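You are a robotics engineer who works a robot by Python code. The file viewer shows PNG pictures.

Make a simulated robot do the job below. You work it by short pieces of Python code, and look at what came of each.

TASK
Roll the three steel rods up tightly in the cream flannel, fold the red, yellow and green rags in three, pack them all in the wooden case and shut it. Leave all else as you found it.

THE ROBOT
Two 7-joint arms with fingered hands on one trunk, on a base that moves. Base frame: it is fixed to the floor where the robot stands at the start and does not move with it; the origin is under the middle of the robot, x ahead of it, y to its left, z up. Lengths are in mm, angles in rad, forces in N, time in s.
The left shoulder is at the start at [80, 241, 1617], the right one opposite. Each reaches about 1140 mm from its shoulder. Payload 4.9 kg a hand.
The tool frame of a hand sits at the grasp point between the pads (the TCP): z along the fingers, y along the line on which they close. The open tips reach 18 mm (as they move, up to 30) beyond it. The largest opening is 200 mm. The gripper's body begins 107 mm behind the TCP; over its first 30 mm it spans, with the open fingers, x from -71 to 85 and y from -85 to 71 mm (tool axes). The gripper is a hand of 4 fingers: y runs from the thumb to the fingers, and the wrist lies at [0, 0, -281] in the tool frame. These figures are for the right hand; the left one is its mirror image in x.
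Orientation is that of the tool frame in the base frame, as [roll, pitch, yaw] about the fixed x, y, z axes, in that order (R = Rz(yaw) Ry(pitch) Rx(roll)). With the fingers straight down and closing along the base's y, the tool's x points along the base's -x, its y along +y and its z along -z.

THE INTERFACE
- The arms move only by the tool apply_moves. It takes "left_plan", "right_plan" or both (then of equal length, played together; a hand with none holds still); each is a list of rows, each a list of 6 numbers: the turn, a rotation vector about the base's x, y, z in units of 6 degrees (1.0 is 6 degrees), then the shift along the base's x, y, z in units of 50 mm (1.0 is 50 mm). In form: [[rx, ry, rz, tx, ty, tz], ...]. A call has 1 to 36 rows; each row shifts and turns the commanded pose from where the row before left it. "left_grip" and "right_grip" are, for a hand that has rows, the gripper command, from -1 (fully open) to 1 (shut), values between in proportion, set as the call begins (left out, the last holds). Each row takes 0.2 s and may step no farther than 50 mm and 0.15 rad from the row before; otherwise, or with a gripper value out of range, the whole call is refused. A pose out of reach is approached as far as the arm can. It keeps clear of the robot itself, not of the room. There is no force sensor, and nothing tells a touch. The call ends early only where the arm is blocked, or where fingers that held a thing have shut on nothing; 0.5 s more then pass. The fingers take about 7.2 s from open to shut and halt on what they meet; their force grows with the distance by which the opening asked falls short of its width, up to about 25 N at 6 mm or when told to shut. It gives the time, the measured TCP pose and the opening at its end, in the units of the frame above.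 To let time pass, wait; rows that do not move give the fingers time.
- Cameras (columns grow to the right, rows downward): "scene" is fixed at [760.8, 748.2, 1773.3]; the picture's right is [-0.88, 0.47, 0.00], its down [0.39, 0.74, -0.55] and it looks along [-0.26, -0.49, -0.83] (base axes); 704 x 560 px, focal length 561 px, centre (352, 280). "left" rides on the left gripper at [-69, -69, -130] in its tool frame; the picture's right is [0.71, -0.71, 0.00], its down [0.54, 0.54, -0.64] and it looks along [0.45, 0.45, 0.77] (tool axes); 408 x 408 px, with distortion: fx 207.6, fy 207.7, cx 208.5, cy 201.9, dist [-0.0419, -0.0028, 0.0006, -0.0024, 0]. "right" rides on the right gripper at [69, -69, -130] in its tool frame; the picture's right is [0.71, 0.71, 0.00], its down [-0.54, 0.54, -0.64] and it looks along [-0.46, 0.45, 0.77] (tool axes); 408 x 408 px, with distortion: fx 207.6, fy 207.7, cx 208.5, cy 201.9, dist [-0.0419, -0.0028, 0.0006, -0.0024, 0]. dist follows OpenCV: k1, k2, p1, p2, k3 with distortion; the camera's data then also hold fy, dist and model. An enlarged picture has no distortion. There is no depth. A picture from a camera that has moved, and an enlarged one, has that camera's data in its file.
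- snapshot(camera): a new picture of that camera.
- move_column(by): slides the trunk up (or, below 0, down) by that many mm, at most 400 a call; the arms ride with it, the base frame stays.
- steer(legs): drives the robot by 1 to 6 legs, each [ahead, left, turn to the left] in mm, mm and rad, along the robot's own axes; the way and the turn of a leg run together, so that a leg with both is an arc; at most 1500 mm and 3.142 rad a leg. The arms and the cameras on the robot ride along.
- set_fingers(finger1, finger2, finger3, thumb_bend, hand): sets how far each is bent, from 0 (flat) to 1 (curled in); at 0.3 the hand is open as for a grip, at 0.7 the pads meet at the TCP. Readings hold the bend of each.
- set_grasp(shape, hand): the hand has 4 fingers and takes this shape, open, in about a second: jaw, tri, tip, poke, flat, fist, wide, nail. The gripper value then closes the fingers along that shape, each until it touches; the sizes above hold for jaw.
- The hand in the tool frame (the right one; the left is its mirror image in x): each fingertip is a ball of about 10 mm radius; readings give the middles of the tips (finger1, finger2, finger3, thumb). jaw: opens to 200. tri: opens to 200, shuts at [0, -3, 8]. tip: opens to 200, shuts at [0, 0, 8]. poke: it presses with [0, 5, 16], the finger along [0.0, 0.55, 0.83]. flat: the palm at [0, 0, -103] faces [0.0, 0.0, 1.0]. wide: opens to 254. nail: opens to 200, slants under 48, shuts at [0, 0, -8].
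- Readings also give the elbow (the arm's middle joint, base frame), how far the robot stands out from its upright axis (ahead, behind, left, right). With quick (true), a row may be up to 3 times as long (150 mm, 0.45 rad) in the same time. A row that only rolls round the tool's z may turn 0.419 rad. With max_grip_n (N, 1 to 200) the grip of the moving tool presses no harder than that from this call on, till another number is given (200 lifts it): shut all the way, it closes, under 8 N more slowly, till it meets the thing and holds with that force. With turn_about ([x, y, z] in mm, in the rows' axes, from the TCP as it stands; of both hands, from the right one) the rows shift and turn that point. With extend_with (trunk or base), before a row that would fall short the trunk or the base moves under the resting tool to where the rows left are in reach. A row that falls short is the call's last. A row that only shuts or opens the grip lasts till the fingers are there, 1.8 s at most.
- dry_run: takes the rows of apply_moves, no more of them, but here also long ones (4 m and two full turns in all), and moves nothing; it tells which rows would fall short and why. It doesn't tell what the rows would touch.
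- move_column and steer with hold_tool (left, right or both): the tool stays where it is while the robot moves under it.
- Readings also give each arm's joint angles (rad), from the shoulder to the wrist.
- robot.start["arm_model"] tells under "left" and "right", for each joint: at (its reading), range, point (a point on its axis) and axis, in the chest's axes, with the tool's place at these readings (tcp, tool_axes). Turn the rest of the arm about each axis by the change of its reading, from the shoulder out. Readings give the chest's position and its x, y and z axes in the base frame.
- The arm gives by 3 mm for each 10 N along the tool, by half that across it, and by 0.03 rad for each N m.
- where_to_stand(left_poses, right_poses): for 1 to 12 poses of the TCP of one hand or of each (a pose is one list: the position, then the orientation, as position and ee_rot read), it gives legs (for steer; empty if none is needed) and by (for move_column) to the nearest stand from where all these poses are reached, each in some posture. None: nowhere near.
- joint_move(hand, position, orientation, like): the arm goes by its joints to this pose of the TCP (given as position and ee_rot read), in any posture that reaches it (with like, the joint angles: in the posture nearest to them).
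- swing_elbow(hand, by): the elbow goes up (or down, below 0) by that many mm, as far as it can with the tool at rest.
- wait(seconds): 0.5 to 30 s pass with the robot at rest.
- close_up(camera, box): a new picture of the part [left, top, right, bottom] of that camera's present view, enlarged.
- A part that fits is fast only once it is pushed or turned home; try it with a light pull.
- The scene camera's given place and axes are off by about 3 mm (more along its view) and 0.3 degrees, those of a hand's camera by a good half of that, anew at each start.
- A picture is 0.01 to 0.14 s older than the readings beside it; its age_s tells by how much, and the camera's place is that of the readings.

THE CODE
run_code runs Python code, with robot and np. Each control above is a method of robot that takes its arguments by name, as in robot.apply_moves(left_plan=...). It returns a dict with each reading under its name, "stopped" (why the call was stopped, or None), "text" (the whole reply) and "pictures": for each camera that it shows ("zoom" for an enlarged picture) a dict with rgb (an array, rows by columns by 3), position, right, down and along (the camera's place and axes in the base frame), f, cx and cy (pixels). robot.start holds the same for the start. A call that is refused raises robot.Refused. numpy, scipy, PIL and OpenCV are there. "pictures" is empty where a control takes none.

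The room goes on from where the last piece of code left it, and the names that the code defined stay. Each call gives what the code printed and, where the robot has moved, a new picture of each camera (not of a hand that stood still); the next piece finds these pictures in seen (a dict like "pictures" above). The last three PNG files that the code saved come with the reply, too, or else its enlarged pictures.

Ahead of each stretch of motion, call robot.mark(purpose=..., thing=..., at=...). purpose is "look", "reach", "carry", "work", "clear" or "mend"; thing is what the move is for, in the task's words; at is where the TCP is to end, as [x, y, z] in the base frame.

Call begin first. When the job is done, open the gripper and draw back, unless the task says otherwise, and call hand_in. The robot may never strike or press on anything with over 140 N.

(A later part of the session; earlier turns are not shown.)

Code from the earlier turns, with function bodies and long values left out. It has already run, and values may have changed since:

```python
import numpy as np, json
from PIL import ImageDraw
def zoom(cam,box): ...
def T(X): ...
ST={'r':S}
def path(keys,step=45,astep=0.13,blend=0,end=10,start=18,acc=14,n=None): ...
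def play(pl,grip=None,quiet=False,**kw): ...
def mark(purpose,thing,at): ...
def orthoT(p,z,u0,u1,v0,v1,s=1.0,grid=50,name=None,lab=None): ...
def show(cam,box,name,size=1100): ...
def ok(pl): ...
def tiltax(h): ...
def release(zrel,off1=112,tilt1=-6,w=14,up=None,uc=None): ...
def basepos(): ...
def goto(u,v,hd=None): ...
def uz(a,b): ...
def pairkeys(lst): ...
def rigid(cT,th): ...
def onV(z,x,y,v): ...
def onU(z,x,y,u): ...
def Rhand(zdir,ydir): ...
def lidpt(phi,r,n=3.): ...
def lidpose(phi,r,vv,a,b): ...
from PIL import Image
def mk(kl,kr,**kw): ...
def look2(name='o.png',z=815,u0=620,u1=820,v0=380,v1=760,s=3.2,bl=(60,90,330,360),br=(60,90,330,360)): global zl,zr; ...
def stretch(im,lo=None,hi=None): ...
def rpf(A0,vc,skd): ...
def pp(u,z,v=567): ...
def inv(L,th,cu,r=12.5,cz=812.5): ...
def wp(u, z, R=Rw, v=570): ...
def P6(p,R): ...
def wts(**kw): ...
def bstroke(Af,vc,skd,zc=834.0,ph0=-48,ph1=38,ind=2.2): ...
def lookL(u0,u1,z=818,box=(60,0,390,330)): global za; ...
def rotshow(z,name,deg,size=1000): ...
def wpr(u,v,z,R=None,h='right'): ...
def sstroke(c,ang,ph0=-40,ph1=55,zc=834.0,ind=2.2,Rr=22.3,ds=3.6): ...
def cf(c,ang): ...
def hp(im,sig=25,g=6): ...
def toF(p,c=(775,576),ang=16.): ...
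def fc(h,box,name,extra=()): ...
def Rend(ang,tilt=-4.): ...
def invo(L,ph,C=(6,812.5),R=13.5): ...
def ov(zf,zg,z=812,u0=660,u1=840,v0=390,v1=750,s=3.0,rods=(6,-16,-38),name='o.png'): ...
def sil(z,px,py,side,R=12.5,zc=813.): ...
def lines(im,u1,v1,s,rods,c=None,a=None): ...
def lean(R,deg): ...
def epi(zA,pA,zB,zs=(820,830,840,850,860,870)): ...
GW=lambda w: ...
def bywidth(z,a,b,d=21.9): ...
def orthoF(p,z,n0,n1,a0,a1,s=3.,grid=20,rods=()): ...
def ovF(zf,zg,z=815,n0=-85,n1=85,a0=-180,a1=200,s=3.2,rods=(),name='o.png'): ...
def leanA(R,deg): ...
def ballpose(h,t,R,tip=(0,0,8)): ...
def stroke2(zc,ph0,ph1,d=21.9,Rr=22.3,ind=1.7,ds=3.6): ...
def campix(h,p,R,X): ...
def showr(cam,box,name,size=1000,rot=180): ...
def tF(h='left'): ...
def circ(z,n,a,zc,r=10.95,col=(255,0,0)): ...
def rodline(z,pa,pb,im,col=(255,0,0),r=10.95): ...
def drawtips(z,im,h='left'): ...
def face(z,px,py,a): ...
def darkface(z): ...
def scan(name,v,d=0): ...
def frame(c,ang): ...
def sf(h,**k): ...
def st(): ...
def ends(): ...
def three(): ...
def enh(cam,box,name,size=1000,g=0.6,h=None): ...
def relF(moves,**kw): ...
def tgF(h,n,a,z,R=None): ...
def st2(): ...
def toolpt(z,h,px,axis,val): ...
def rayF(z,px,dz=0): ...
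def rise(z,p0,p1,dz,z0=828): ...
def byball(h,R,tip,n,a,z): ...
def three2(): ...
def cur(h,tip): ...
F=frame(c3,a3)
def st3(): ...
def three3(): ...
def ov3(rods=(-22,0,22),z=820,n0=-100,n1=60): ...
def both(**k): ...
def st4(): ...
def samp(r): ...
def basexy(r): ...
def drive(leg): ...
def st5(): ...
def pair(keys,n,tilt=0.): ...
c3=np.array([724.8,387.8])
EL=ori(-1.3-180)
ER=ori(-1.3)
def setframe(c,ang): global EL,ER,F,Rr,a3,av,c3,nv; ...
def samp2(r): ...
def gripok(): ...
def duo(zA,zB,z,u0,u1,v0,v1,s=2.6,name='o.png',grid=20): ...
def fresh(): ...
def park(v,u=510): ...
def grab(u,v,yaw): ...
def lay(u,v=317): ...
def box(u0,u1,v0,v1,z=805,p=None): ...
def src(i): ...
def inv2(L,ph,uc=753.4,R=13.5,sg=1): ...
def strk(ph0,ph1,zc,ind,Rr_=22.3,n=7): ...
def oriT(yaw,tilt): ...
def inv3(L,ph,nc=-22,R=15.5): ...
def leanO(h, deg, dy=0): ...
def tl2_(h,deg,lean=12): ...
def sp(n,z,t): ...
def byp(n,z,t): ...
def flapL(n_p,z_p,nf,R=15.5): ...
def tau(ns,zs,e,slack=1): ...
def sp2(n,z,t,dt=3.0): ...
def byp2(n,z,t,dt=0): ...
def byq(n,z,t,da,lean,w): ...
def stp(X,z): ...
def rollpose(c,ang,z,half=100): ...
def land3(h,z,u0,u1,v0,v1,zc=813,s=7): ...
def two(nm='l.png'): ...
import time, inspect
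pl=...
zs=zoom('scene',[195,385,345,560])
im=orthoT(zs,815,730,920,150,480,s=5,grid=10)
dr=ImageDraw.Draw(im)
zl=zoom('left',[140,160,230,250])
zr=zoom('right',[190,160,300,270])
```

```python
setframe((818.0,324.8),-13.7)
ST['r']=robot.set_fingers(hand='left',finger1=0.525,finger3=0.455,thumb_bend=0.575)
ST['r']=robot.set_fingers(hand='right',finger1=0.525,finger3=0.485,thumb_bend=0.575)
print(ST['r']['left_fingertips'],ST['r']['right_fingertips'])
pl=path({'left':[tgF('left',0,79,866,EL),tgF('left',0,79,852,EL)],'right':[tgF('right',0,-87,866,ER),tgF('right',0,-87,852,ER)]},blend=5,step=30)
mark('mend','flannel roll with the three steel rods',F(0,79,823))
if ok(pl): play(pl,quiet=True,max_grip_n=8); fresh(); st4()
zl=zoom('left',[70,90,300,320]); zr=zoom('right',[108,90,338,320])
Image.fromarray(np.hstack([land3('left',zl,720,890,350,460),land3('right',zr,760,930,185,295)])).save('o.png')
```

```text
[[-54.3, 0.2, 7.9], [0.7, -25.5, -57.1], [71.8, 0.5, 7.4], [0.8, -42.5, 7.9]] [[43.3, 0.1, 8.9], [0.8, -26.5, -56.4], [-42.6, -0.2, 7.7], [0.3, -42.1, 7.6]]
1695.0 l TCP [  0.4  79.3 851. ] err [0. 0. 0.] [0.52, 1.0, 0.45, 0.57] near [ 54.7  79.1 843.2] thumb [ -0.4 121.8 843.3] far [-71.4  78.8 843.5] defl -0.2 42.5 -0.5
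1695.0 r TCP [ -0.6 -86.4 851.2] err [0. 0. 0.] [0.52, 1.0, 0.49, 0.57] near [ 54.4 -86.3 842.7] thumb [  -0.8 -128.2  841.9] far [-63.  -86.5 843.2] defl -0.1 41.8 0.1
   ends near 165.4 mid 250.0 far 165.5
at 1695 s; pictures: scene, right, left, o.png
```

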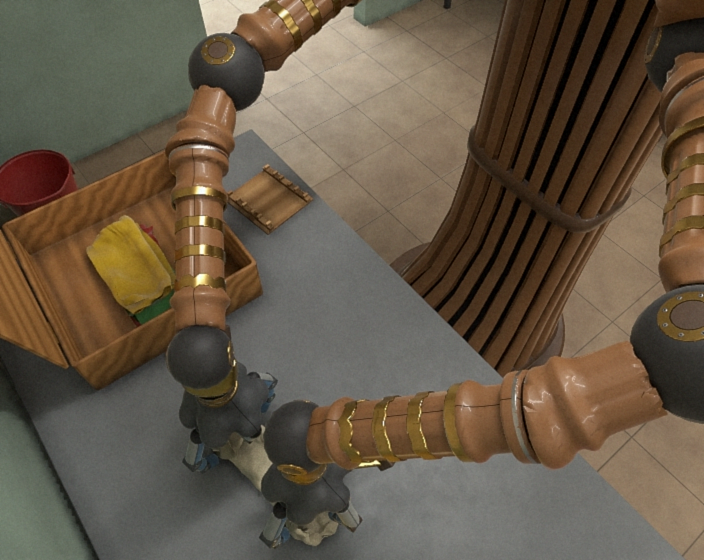

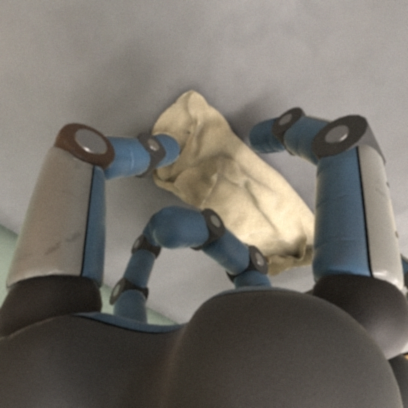

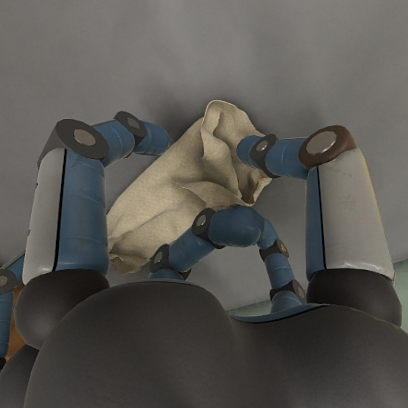

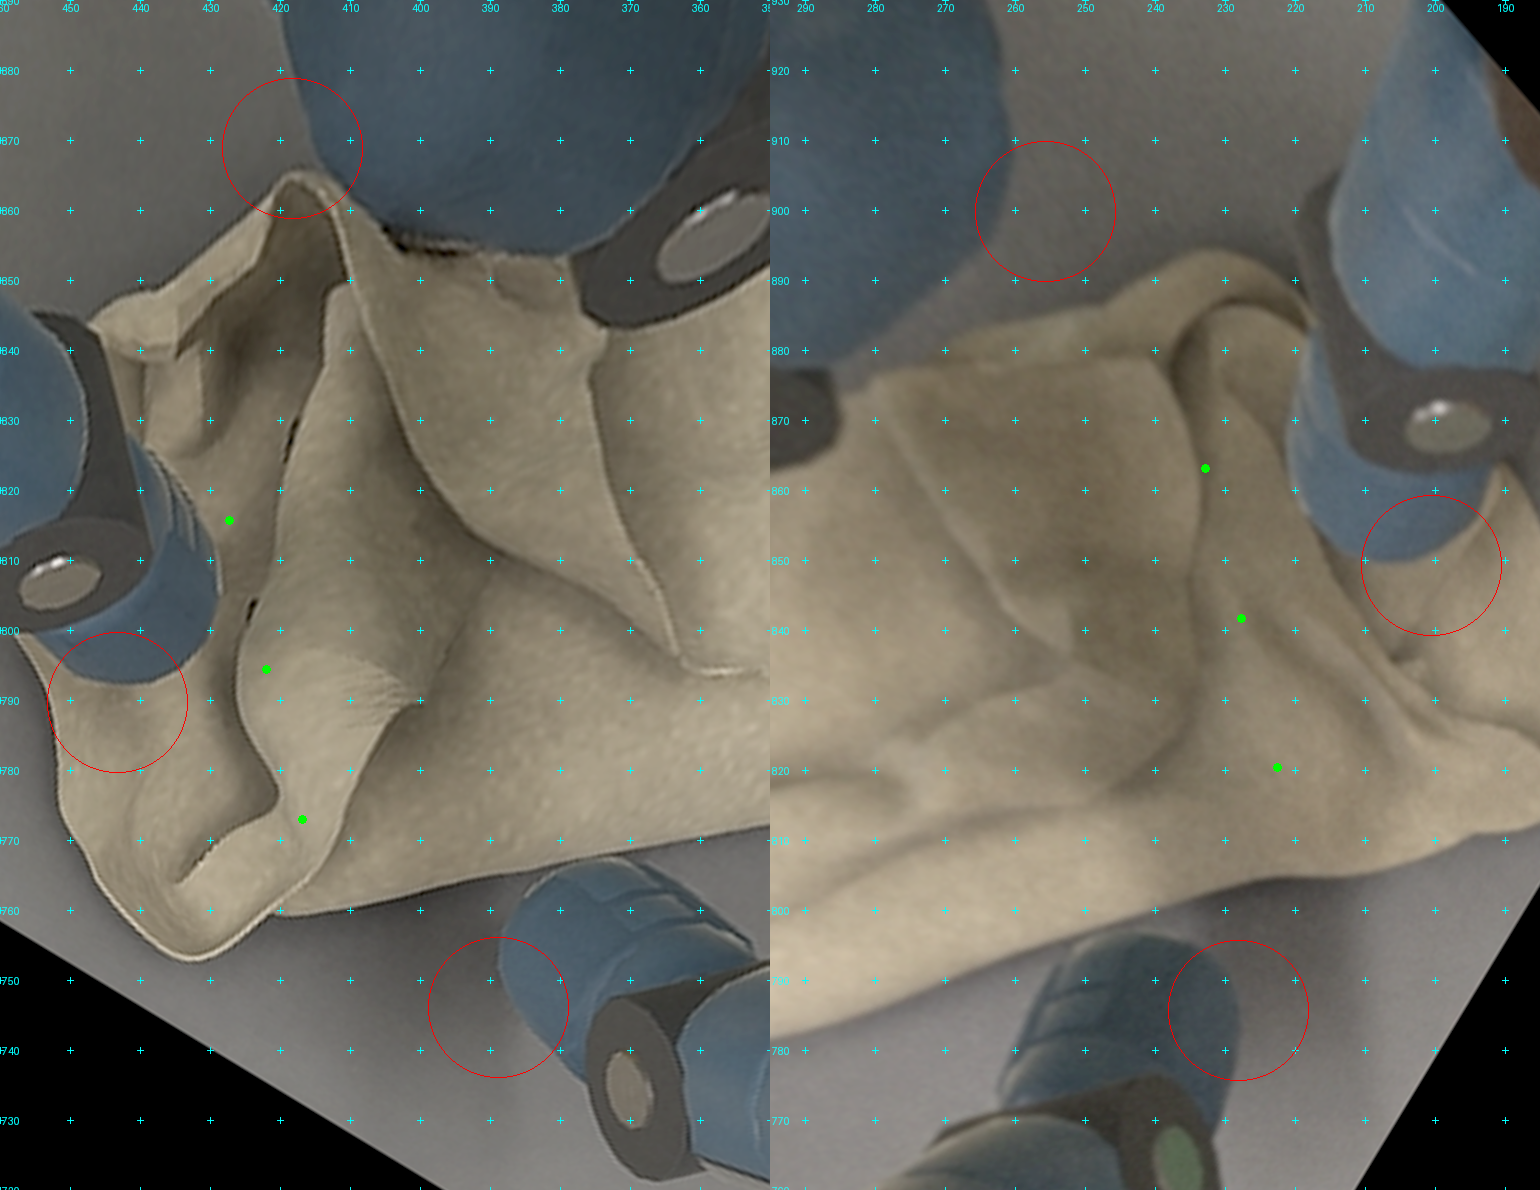

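```python
play(path({'left':[tgF('left',0,79,823.5)],'right':[tgF('right',0,-87,823.5)]},step=14,start=8,end=5,acc=5),quiet=True); st4()
ST['r']=robot.set_fingers(hand='left',finger1=0.556,finger3=0.545)
ST['r']=robot.set_fingers(hand='right',finger1=0.556,finger3=0.545); st4()
ST['r']=robot.set_fingers(hand='left',finger3=0.575)
ST['r']=robot.set_fingers(hand='right',finger3=0.575); st4()
zl=zoom('left',[70,90,300,320]); zr=zoom('right',[108,90,338,320])
Image.fromarray(np.hstack([land3('left',zl,720,890,350,460),land3('right',zr,760,930,185,295)])).save('o.png')
```

```text
1696.1 l TCP [ -0.7  78.9 823.6] err [-0.7 -0.1  0.1] [0.52, 1.0, 0.45, 0.57] near [ 53.6  78.8 815.8] thumb [ -1.5 121.5 815.9] far [-72.5  78.5 816.1] defl -0.2 42.5 -0.5
1696.1 r TCP [  0.5 -87.4 824.1] err [ 0.5 -0.4  0.6] [0.52, 1.0, 0.48, 0.57] near [ 55.5 -87.3 815.6] thumb [   0.3 -129.2  814.7] far [-64.5 -87.6 816.1] defl -0.1 41.8 0.1
   ends near 166.1 mid 250.7 far 166.3
1698.8 l TCP [ -0.6  78.9 823.8] err [-0.6 -0.1  0.3] [0.55, 1.0, 0.54, 0.57] near [ 46.2  78.7 816.1] thumb [ -1.4 121.4 816.1] far [-50.6  78.7 816.5] defl -0.2 42.5 -0.2
1698.8 r TCP [  0.3 -87.7 824.5] err [ 0.3 -0.7  1. ] [0.55, 1.0, 0.53, 0.57] near [ 47.4 -87.2 815.6] thumb [   0.2 -129.7  816. ] far [-52.3 -88.1 816.6] defl -0.5 42.0 0.3
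   ends near 165.9 mid 251.1 far 166.8
1700.8 l TCP [ -0.6  78.9 823.8] err [-0.6 -0.1  0.3] [0.55, 1.0, 0.57, 0.57] near [ 46.2  78.7 816.1] thumb [ -1.4 121.4 816.1] far [-43.3  78.4 815.7] defl -0.2 42.5 -0.5
1700.8 r TCP [  0.3 -87.7 824.5] err [ 0.3 -0.7  1. ] [0.55, 1.0, 0.56, 0.57] near [ 47.4 -87.2 815.6] thumb [   0.2 -129.7  816. ] far [-44.3 -87.7 816.8] defl -0.5 42.0 -0.1
   ends near 165.9 mid 251.1 far 166.1
at 1701 s; pictures: scene, right, left, o.png
```

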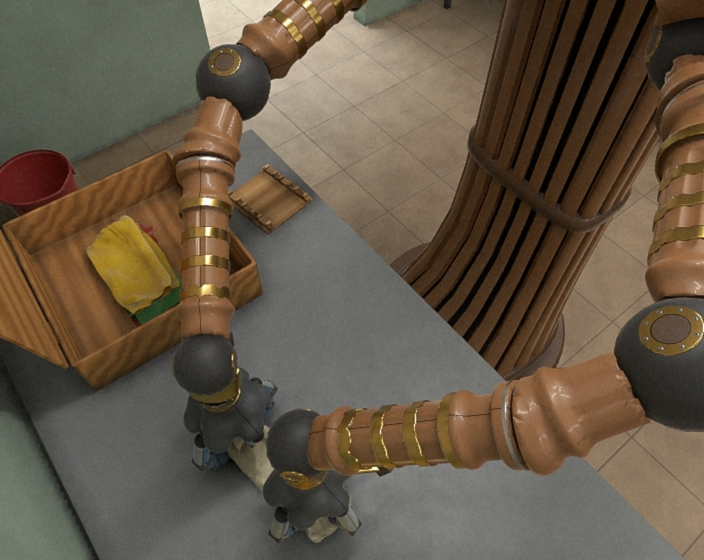

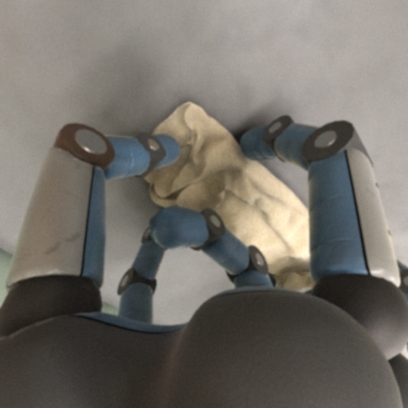

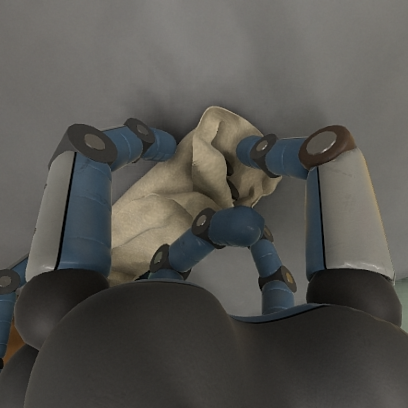

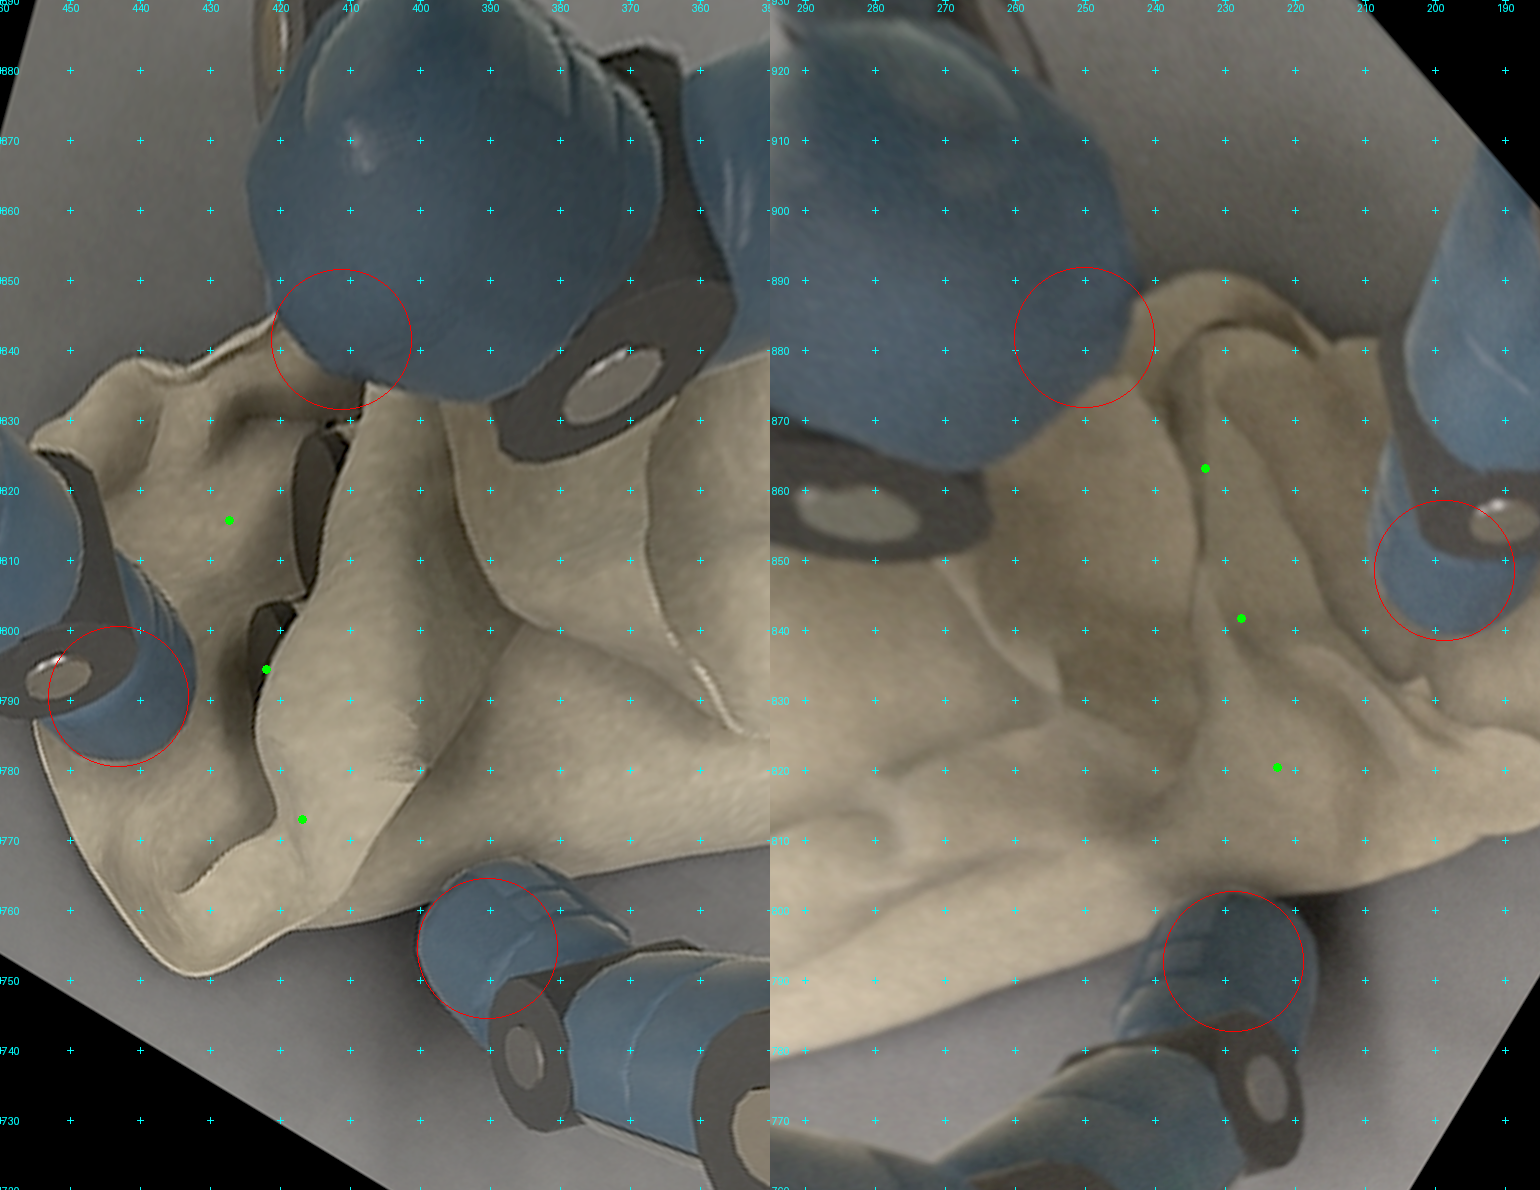

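```python
c_new=F(1.6,-2,0)[:2]; 
ST['r']=robot.set_fingers(hand='left',finger1=0.535,finger3=0.54)
ST['r']=robot.set_fingers(hand='right',finger1=0.535,finger3=0.535)
setframe(c_new,-13.7); print(c3)
mark('reach','flannel roll with the three steel rods',F(0,100,821))
pl=path({'left':[tgF('left',0,84,846),tgF('left',0,128,850)],'right':[tgF('right',0,-88,848),tgF('right',0,-128,852)]},blend=6,step=25,start=10,end=8,acc=8)
if ok(pl):
    play(pl,quiet=True,max_grip_n=20)
    both(finger1=0.646,finger3=0.646,thumb_bend=0.672); ST['r']=robot.wait(seconds=0.5); fresh(); st4()
zl=zoom('left',[100,110,270,280]); zr=zoom('right',[138,110,308,280])
Image.fromarray(np.hstack([land3('left',zl,730,870,360,470),land3('right',zr,770,910,175,285)])).save('o.png')
show('scene',[190,385,350,545],'s.png',950)
```

```text
[816.9 322.5]
1707.3 l TCP [ -0.1 127.9 850.7] err [0. 0. 0.] [0.64, 1.0, 0.64, 0.67] near [ 25.2 127.4 843. ] thumb [ -1.2 145.  843.1] far [-25.7 127.7 842.9] defl -0.6 17.0 -0.3
1707.3 r TCP [   0.2 -128.2  852.9] err [0. 0. 0.] [0.64, 1.0, 0.64, 0.68] near [  25.1 -127.3  845. ] thumb [   0.1 -145.6  844. ] far [ -25.3 -128.3  845.1] defl -0.9 17.4 0.1
   ends near 254.7 mid 290.6 far 256.0
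at 1707 s; pictures: scene, right, left, o.png, s.png
```

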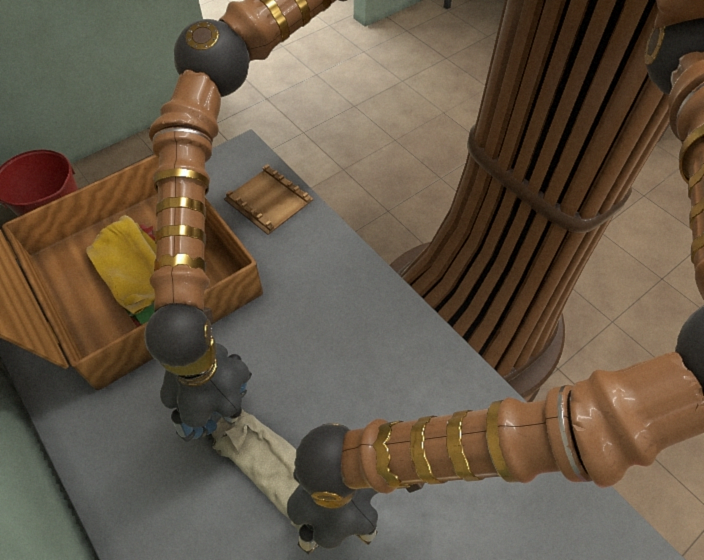

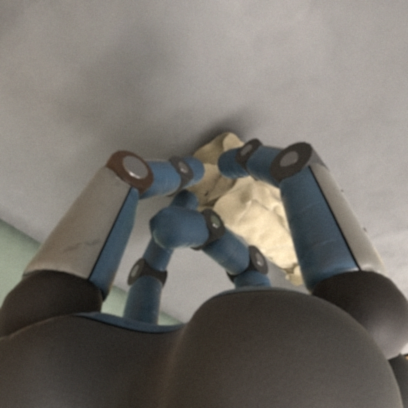

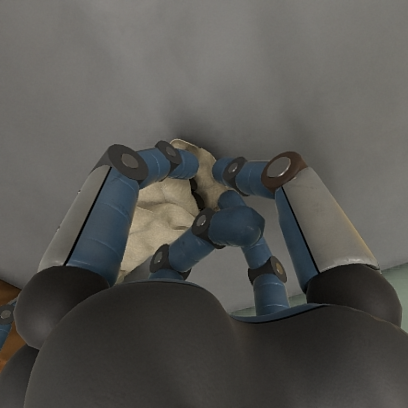

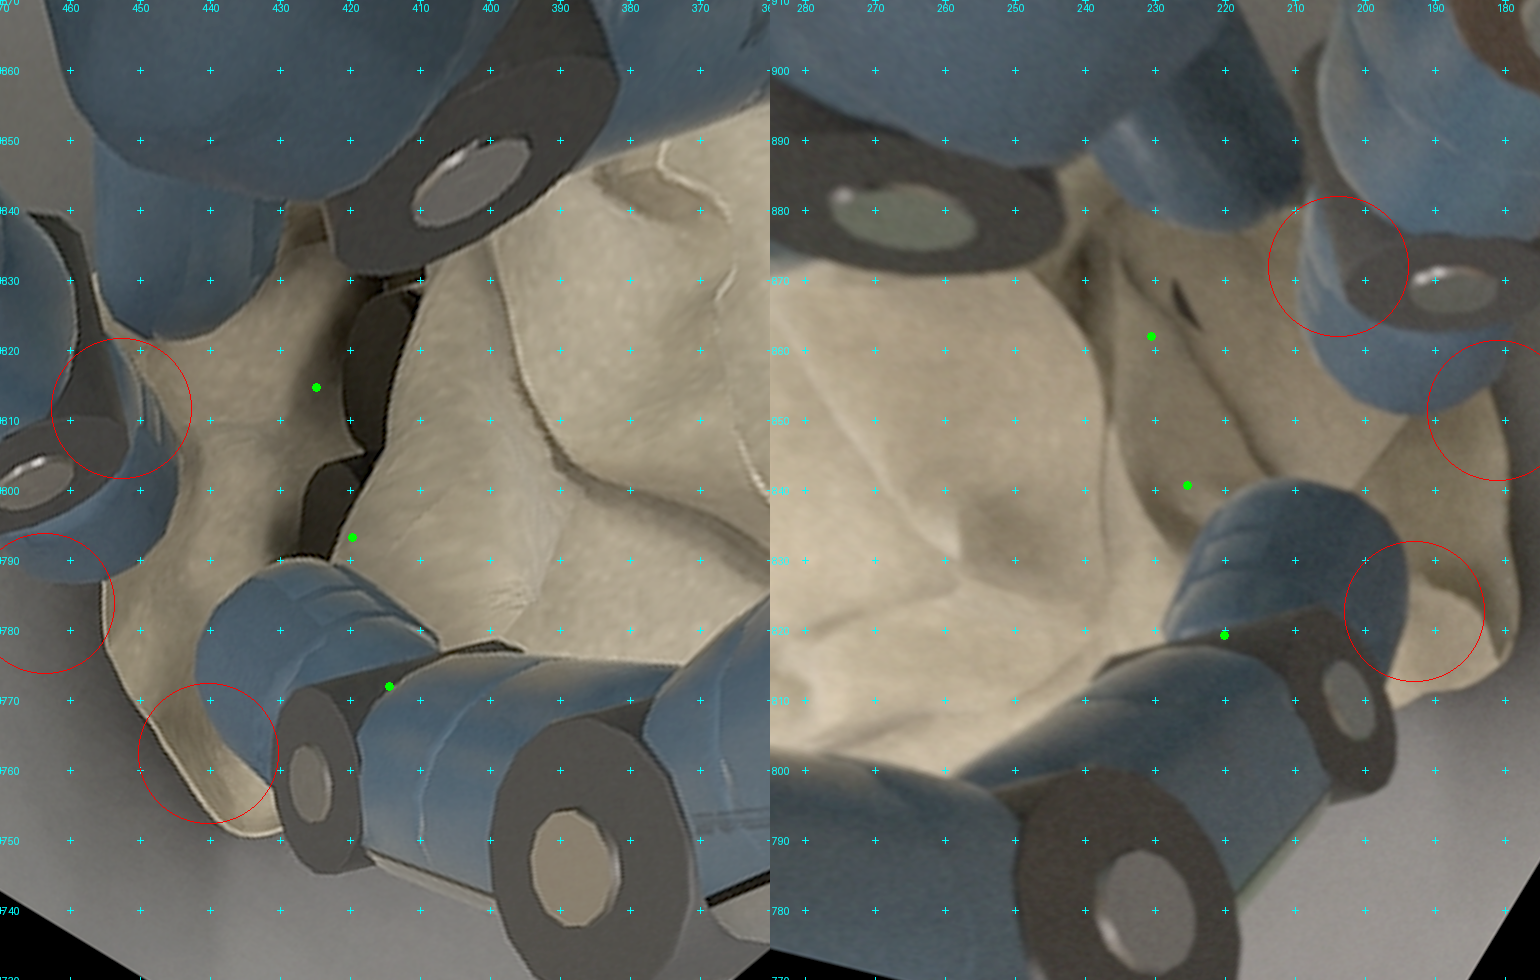

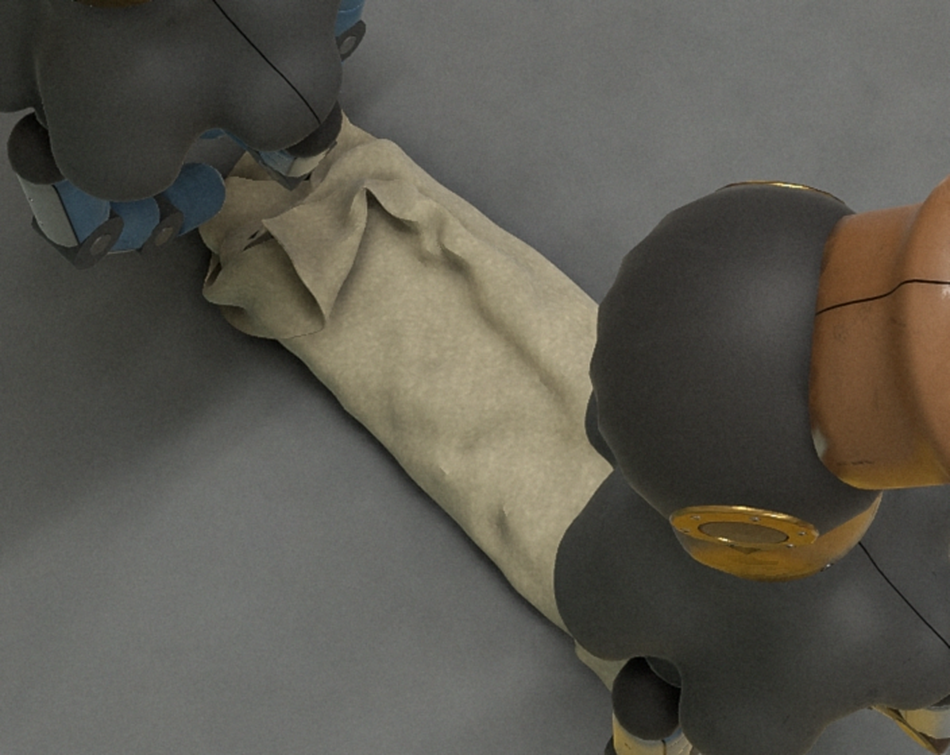

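```python
both(finger1=0.66,finger3=0.66); both(finger1=0.648,finger3=0.648); print(ST['r']['left_fingertips'],ST['r']['right_fingertips'])
kl=[tgF('left',0,124,832),tgF('left',0,118,823),tgF('left',0,113,821.6),tgF('left',0,108,821.2),tgF('left',0,97,821.2)]
kr=[tgF('right',0,-127,834),tgF('right',0,-125,824),tgF('right',0,-119,822.6),tgF('right',0,-108,822.0),tgF('right',0,-97,821.8)]
pl=path({'left':kl,'right':kr},step=7,start=6,end=3,acc=3,blend=2)
if ok(pl): play(pl,quiet=True); samp2(ST['r'])
samp2(robot.wait(seconds=0.6))
st4(); two()
```

```text
[[-24.6, -0.1, 8.4], [0.7, -25.5, -57.1], [25.5, -0.4, 8.6], [1.1, -17.0, 7.7]] [[25.7, 0.3, 8.2], [0.8, -26.5, -56.4], [-24.7, -0.2, 9.6], [-0.1, -17.4, 8.9]]
1713.2 F 40 lat 6.2 thumbF 14 load -0.4 L [0.64, 0.67] [-25.8  -6.6   7.2] [  1.1 -17.    7.7] [25.3 -4.4  7.4] R [0.64, 0.68] [25.2 -6.3  7.8] [ -0.1 -17.4   8.9] [-24.6  -7.6   8.3] [219.1 240.7 218.4]
1713.9 F 40 lat 6.1 thumbF 15 load -1.0 L [0.64, 0.67] [-25.8  -6.6   7.2] [  1.1 -17.    7.7] [25.3 -4.4  7.4] R [0.64, 0.68] [24.4 -5.7  6.6] [ -0.1 -17.4   8.9] [-24.6  -7.6   8.3] [218.3 240.6 218.4]
1713.9 l TCP [ -0.9 102.7 820.6] err [-0.9  5.7 -0.6] [0.64, 1.0, 0.64, 0.67] near [ 24.9 109.4 813.5] thumb [ -2.  119.8 813.1] far [-26.2 107.3 813.2] defl 6.6 17.0 4.4
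1713.9 r TCP [  -0.8 -103.3  821.4] err [-0.8 -6.3 -0.4] [0.64, 1.0, 0.64, 0.68] near [  23.6 -108.9  814.8] thumb [  -0.8 -120.8  812.6] far [ -25.4 -111.1  813.2] defl 5.7 17.4 7.6
   ends near 218.3 mid 240.6 far 218.4
at 1714 s; pictures: scene, right, left, l.png
```

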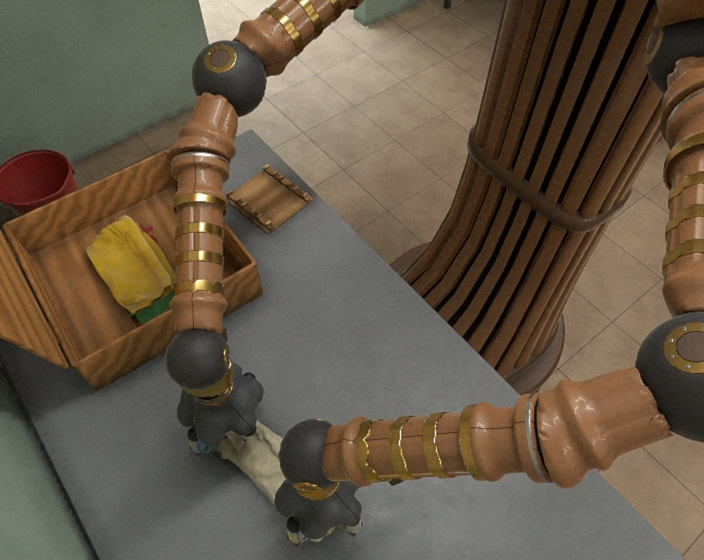

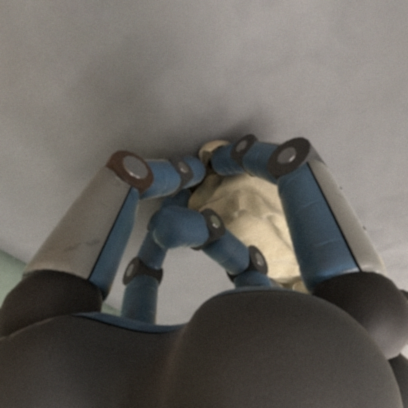

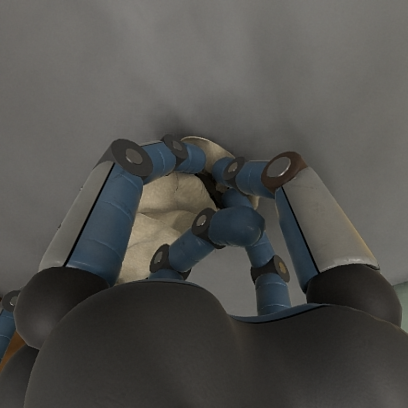

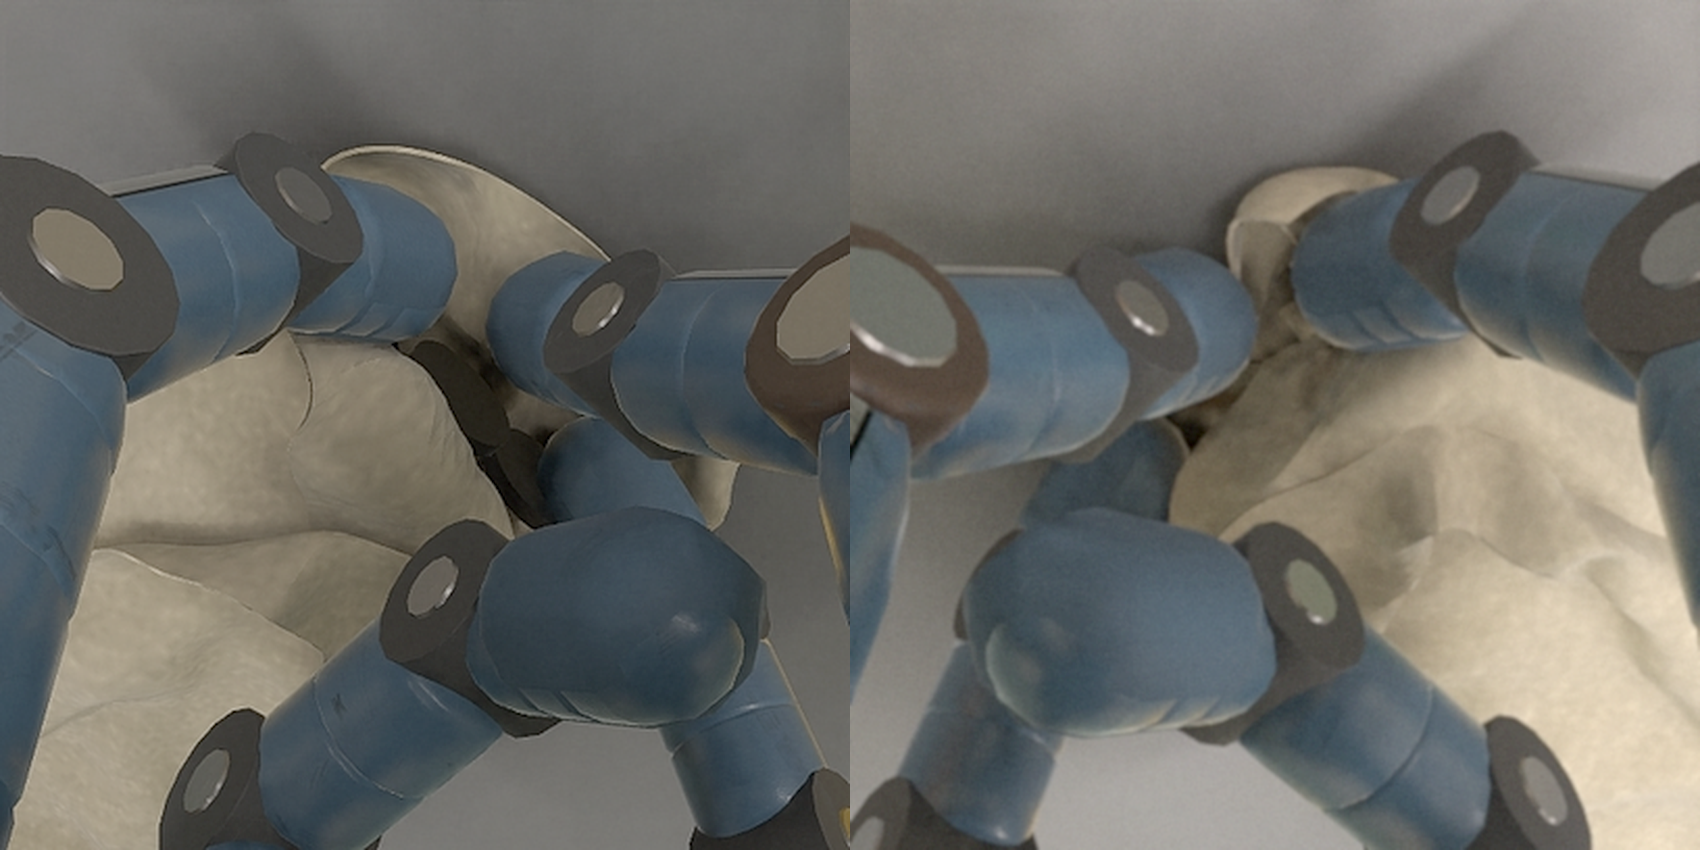

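```python
play(relF({'left':[(0.5,-6.5,0)],'right':[(0.5,6.5,0)]},n=4),quiet=True); samp2(ST['r'])
for i in range(2): samp2(robot.wait(seconds=0.6))
st4(); two()
```

```text
1715.2 F 56 lat 10.1 thumbF 13 load -1.6 L [0.64, 0.67] [-24.7 -11.    8.5] [  1.1 -17.    7.7] [24.9 -7.8  7.1] R [0.64, 0.68] [ 25.4 -10.    6.4] [ -0.1 -17.4   8.9] [-26.1 -11.7   6.8] [218.7 232.4 217.7]
1715.8 F 52 lat 10.9 thumbF 6 load 0.0 L [0.64, 0.67] [-24.6 -12.2   8.4] [  1.1 -17.    7.7] [25.9 -7.9  8. ] R [0.64, 0.68] [ 24.2 -10.6   8.7] [ -0.1 -17.4   8.9] [-24.2 -13.    9.7] [219.3 231.1 217.9]
1716.5 F 50 lat 11.4 thumbF 2 load -1.1 L [0.64, 0.67] [-24.6 -12.2   8.4] [  1.1 -17.    7.7] [25.9 -7.9  8. ] R [0.64, 0.68] [ 24.9 -11.    6.9] [ -0.1 -17.4   8.9] [-29.1 -14.4   6.9] [219.1 230.6 218.8]
1716.5 l TCP [ -0.3  97.6 820.6] err [-0.8  7.1 -0.6] [0.64, 1.0, 0.64, 0.67] near [ 24.3 109.9 812.4] thumb [ -1.4 114.7 813.1] far [-26.2 105.7 812.6] defl 12.2 17.0 7.9
1716.5 r TCP [ -0.2 -98.3 821.3] err [-0.7 -7.8 -0.5] [0.64, 1.0, 0.63, 0.68] near [  24.8 -109.2  814.5] thumb [  -0.1 -115.8  812.6] far [ -29.2 -113.   814.6] defl 11.0 17.4 14.4
   ends near 219.1 mid 230.5 far 218.7
at 1717 s; pictures: scene, right, left, l.png
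```

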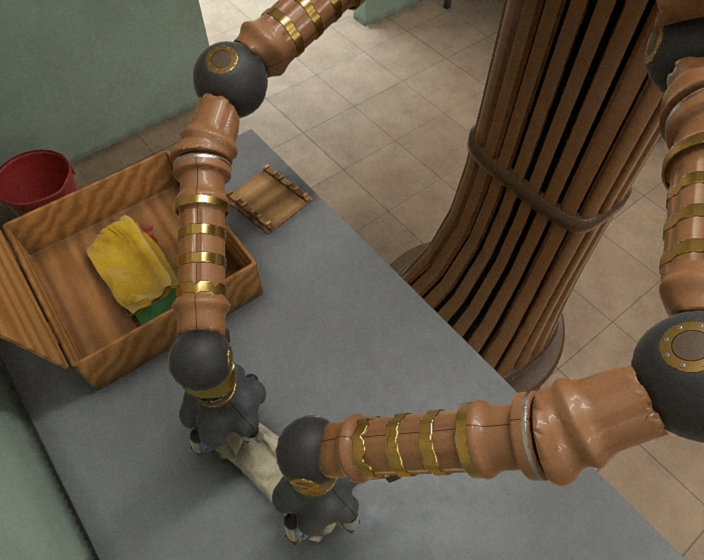

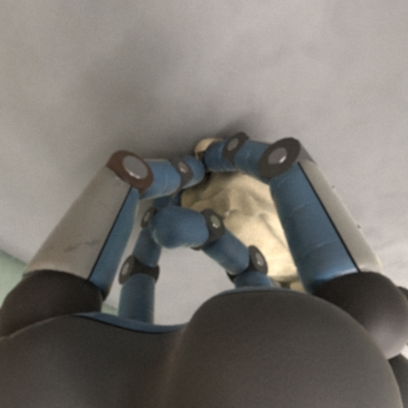

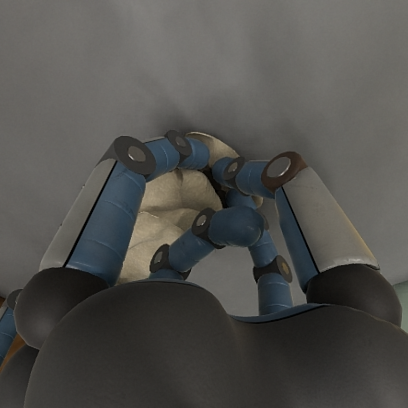

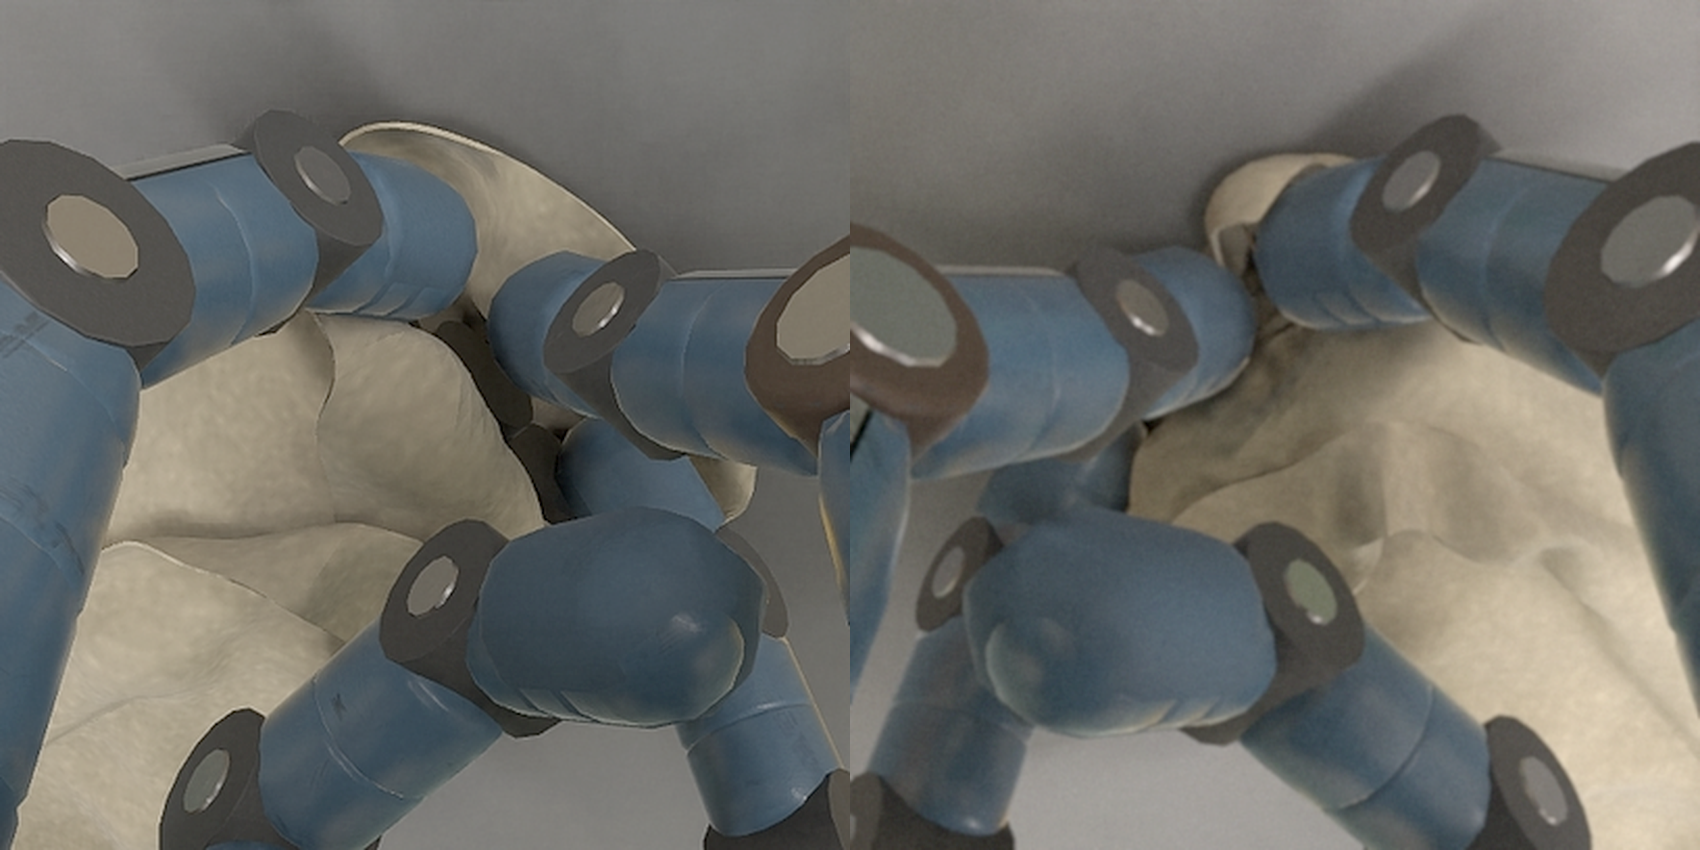

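```python
samp2(robot.set_fingers(hand='right',finger1=0.664,finger3=0.664))
samp2(robot.set_fingers(hand='left',thumb_bend=0.696))
samp2(robot.set_fingers(hand='right',thumb_bend=0.714))
samp2(robot.set_fingers(hand='left',thumb_bend=0.714))
for i in range(3): samp2(robot.wait(seconds=0.5))
st4(); two()
```

```text
1718.8 F 47 lat 11.9 thumbF -4 load -0.8 L [0.64, 0.67] [-24.6 -12.2   8.4] [  1.1 -17.    7.7] [26.2 -7.9  6.8] R [0.67, 0.68] [ 17.8 -11.9   7.4] [ -0.5 -16.8   7.9] [-20.2 -15.8   7.1] [219.1 229.  219.2]
1720.2 F 46 lat 11.8 thumbF -3 load -1.1 L [0.64, 0.69] [-24.6 -12.2   8.4] [  0.5 -12.9   7.7] [26.2 -7.9  6.8] R [0.66, 0.67] [ 21.1 -12.1   6. ] [ -0.5 -16.8   7.9] [-18.4 -14.9   7.2] [219.  224.7 218.2]
1721.6 F 50 lat 11.6 thumbF 1 load -1.2 L [0.64, 0.69] [-24.6 -12.2   8.4] [ -0.1 -12.3   7.9] [26.2 -7.9  6.8] R [0.66, 0.7] [ 19.6 -11.4   7.3] [ -0.1 -11.2   8.1] [-18.4 -14.9   7.2] [219.7 219.7 219.4]
1723.0 F 59 lat 10.4 thumbF 15 load -1.4 L [0.64, 0.69] [-25.  -10.7   7.2] [-0.4 -8.4  6.3] [26.5 -7.5  7.1] R [0.65, 0.7] [ 21.8 -10.2   8.2] [ 0.2 -9.9  7.7] [-19.1 -13.4   6.7] [219.6 217.2 220.3]
1723.6 F 61 lat 9.7 thumbF 20 load -0.2 L [0.64, 0.7] [-24.6  -9.3   7.9] [-0.4 -7.5  9.9] [26.5 -7.5  7.1] R [0.67, 0.7] [ 18.3 -10.3   7.3] [ 0.2 -9.9  7.7] [-19.7 -11.7   8.5] [219.  217.  219.2]
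1724.2 F 57 lat 10.3 thumbF 14 load -1.3 L [0.64, 0.68] [-24.9 -12.7   7.9] [  0.2 -10.9   6.1] [26.3 -8.   7.2] R [0.66, 0.7] [19.7 -8.9  5.9] [-0.2 -9.1  7.1] [-19.1 -11.7   7.2] [219.8 218.3 218.4]
1724.8 F 62 lat 9.8 thumbF 21 load 0.0 L [0.64, 0.7] [-24.5 -11.1   8.2] [-0.3 -7.2  9.4] [25.8 -6.4  7.4] R [0.66, 0.7] [18.7 -9.3  7.4] [ -0.3 -11.    7.1] [-19.3 -12.5   7.3] [220.  218.1 219.1]
1724.8 l TCP [ -0.8  99.7 820.9] err [-1.3  9.2 -0.3] [0.64, 1.0, 0.64, 0.7] near [ 23.8 110.8 812.9] thumb [ -0.5 107.1 811.6] far [-26.6 106.4 813.6] defl 11.1 7.2 6.4
1724.8 r TCP [ -0.5 -99.9 822.1] err [-1.  -9.4  0.3] [0.66, 1.0, 0.66, 0.7] near [  18.3 -109.1  814.8] thumb [  -0.7 -111.   815.1] far [ -19.7 -112.6  815. ] defl 9.3 11.0 12.5
   ends near 220.0 mid 218.1 far 219.1
at 1725 s; pictures: scene, right, l.png
```

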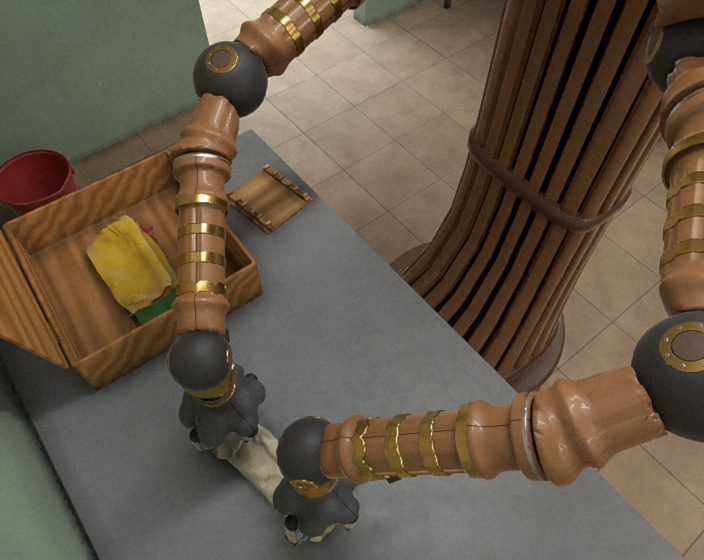

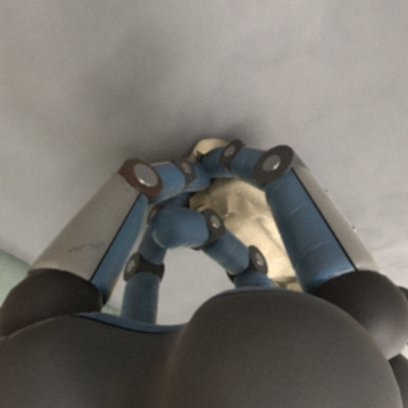

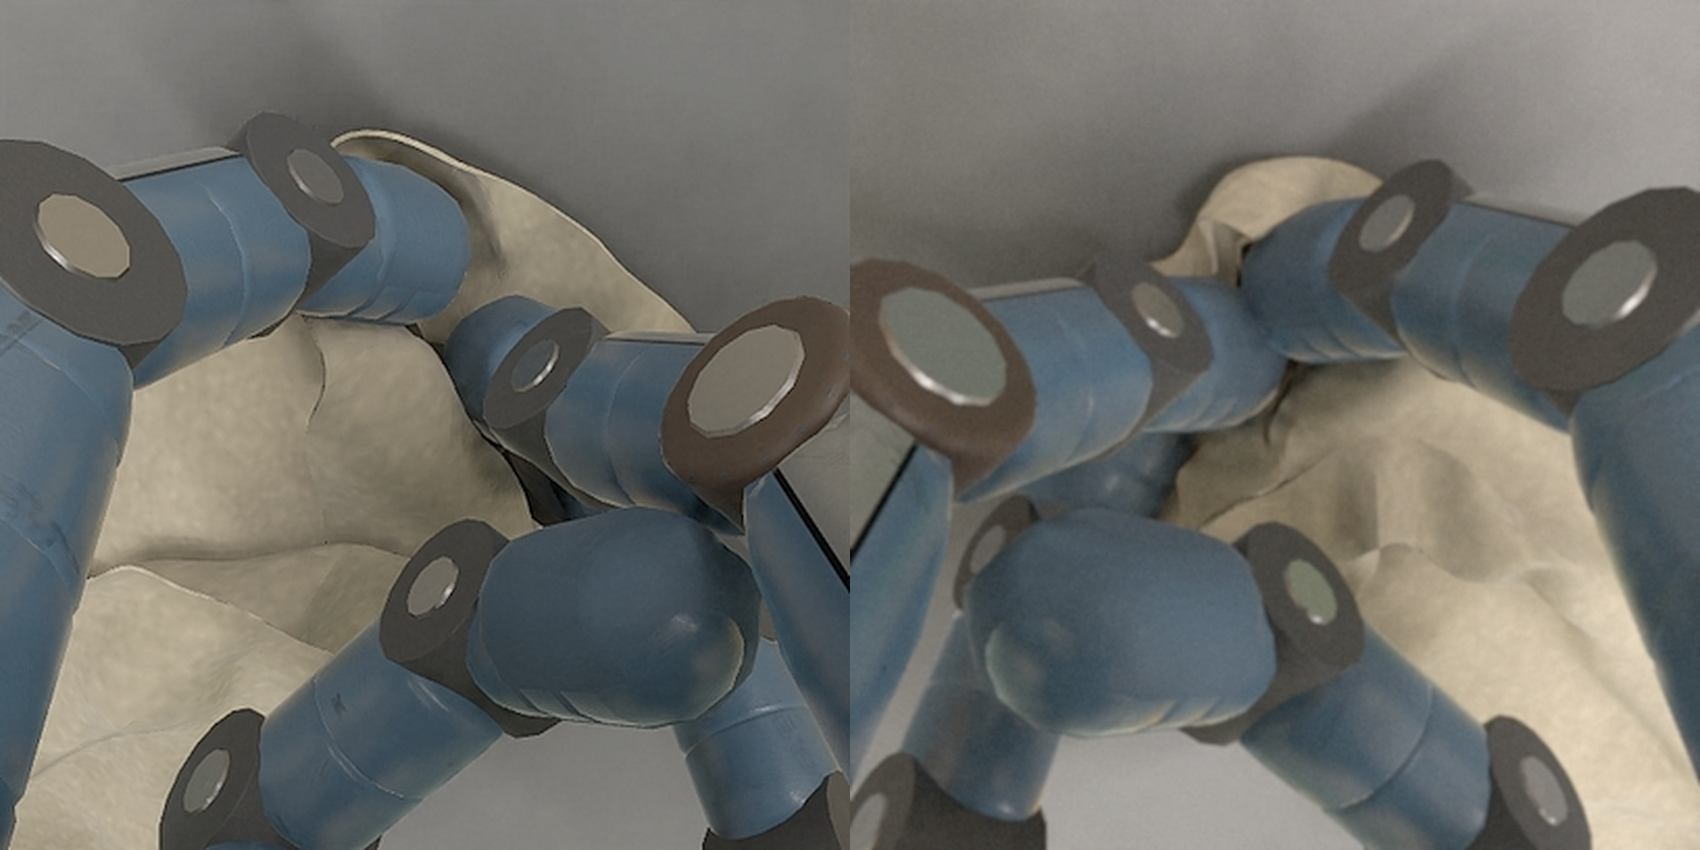

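```python
for i in range(4): samp2(robot.wait(seconds=0.5))
st4()
```

```text
1726.6 F 58 lat 10.2 thumbF 15 load -1.1 L [0.64, 0.68] [-25.1 -12.4   8.2] [-0.3 -9.6  6. ] [25.2 -7.2  6. ] R [0.67, 0.7] [18.7 -9.3  7.4] [ -0.6 -10.7   6.1] [-19.2 -12.    6.5] [220.3 219.  218.2]
1727.2 F 62 lat 10.2 thumbF 19 load 0.2 L [0.64, 0.7] [-25.4 -11.3   8.3] [-0.5 -7.9  9.2] [25.8 -6.9  7.3] R [0.65, 0.7] [21.6 -9.2  7.6] [ 0.4 -9.9  8.6] [-19.6 -13.3   7.1] [220.1 217.7 220.5]
1727.8 F 57 lat 10.5 thumbF 13 load -1.2 L [0.64, 0.68] [-25.8 -12.2   7.8] [ -0.1 -11.6   5.3] [25.7 -8.4  7.2] R [0.67, 0.7] [18.7 -9.2  7.1] [-0.1 -9.7  7. ] [-19.7 -12.3   7.3] [219.7 219.6 219.4]
1728.4 F 62 lat 9.8 thumbF 21 load 0.5 L [0.64, 0.7] [-25.2 -10.6   8. ] [-0.6 -7.4  9.1] [25.7 -7.4  6.7] R [0.65, 0.7] [21.1 -9.1  7.7] [-0.3 -9.9  7.6] [-18.9 -12.    7.5] [219.2 217.1 219.5]
1728.4 l TCP [ -0.9  99.7 821.3] err [-1.4  9.2  0.1] [0.64, 1.0, 0.64, 0.7] near [ 24.4 110.3 813.5] thumb [ -0.2 107.2 812.3] far [-26.5 107.3 814.7] defl 10.6 7.4 7.4
1728.4 r TCP [ -0.4 -99.8 822.2] err [-0.9 -9.3  0.4] [0.65, 1.0, 0.66, 0.7] near [  20.8 -108.9  814.6] thumb [  -0.6 -109.8  814.7] far [ -19.2 -112.1  814.9] defl 9.1 9.9 12.0
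   ends near 219.2 mid 217.0 far 219.5
at 1729 s; pictures: scene
```

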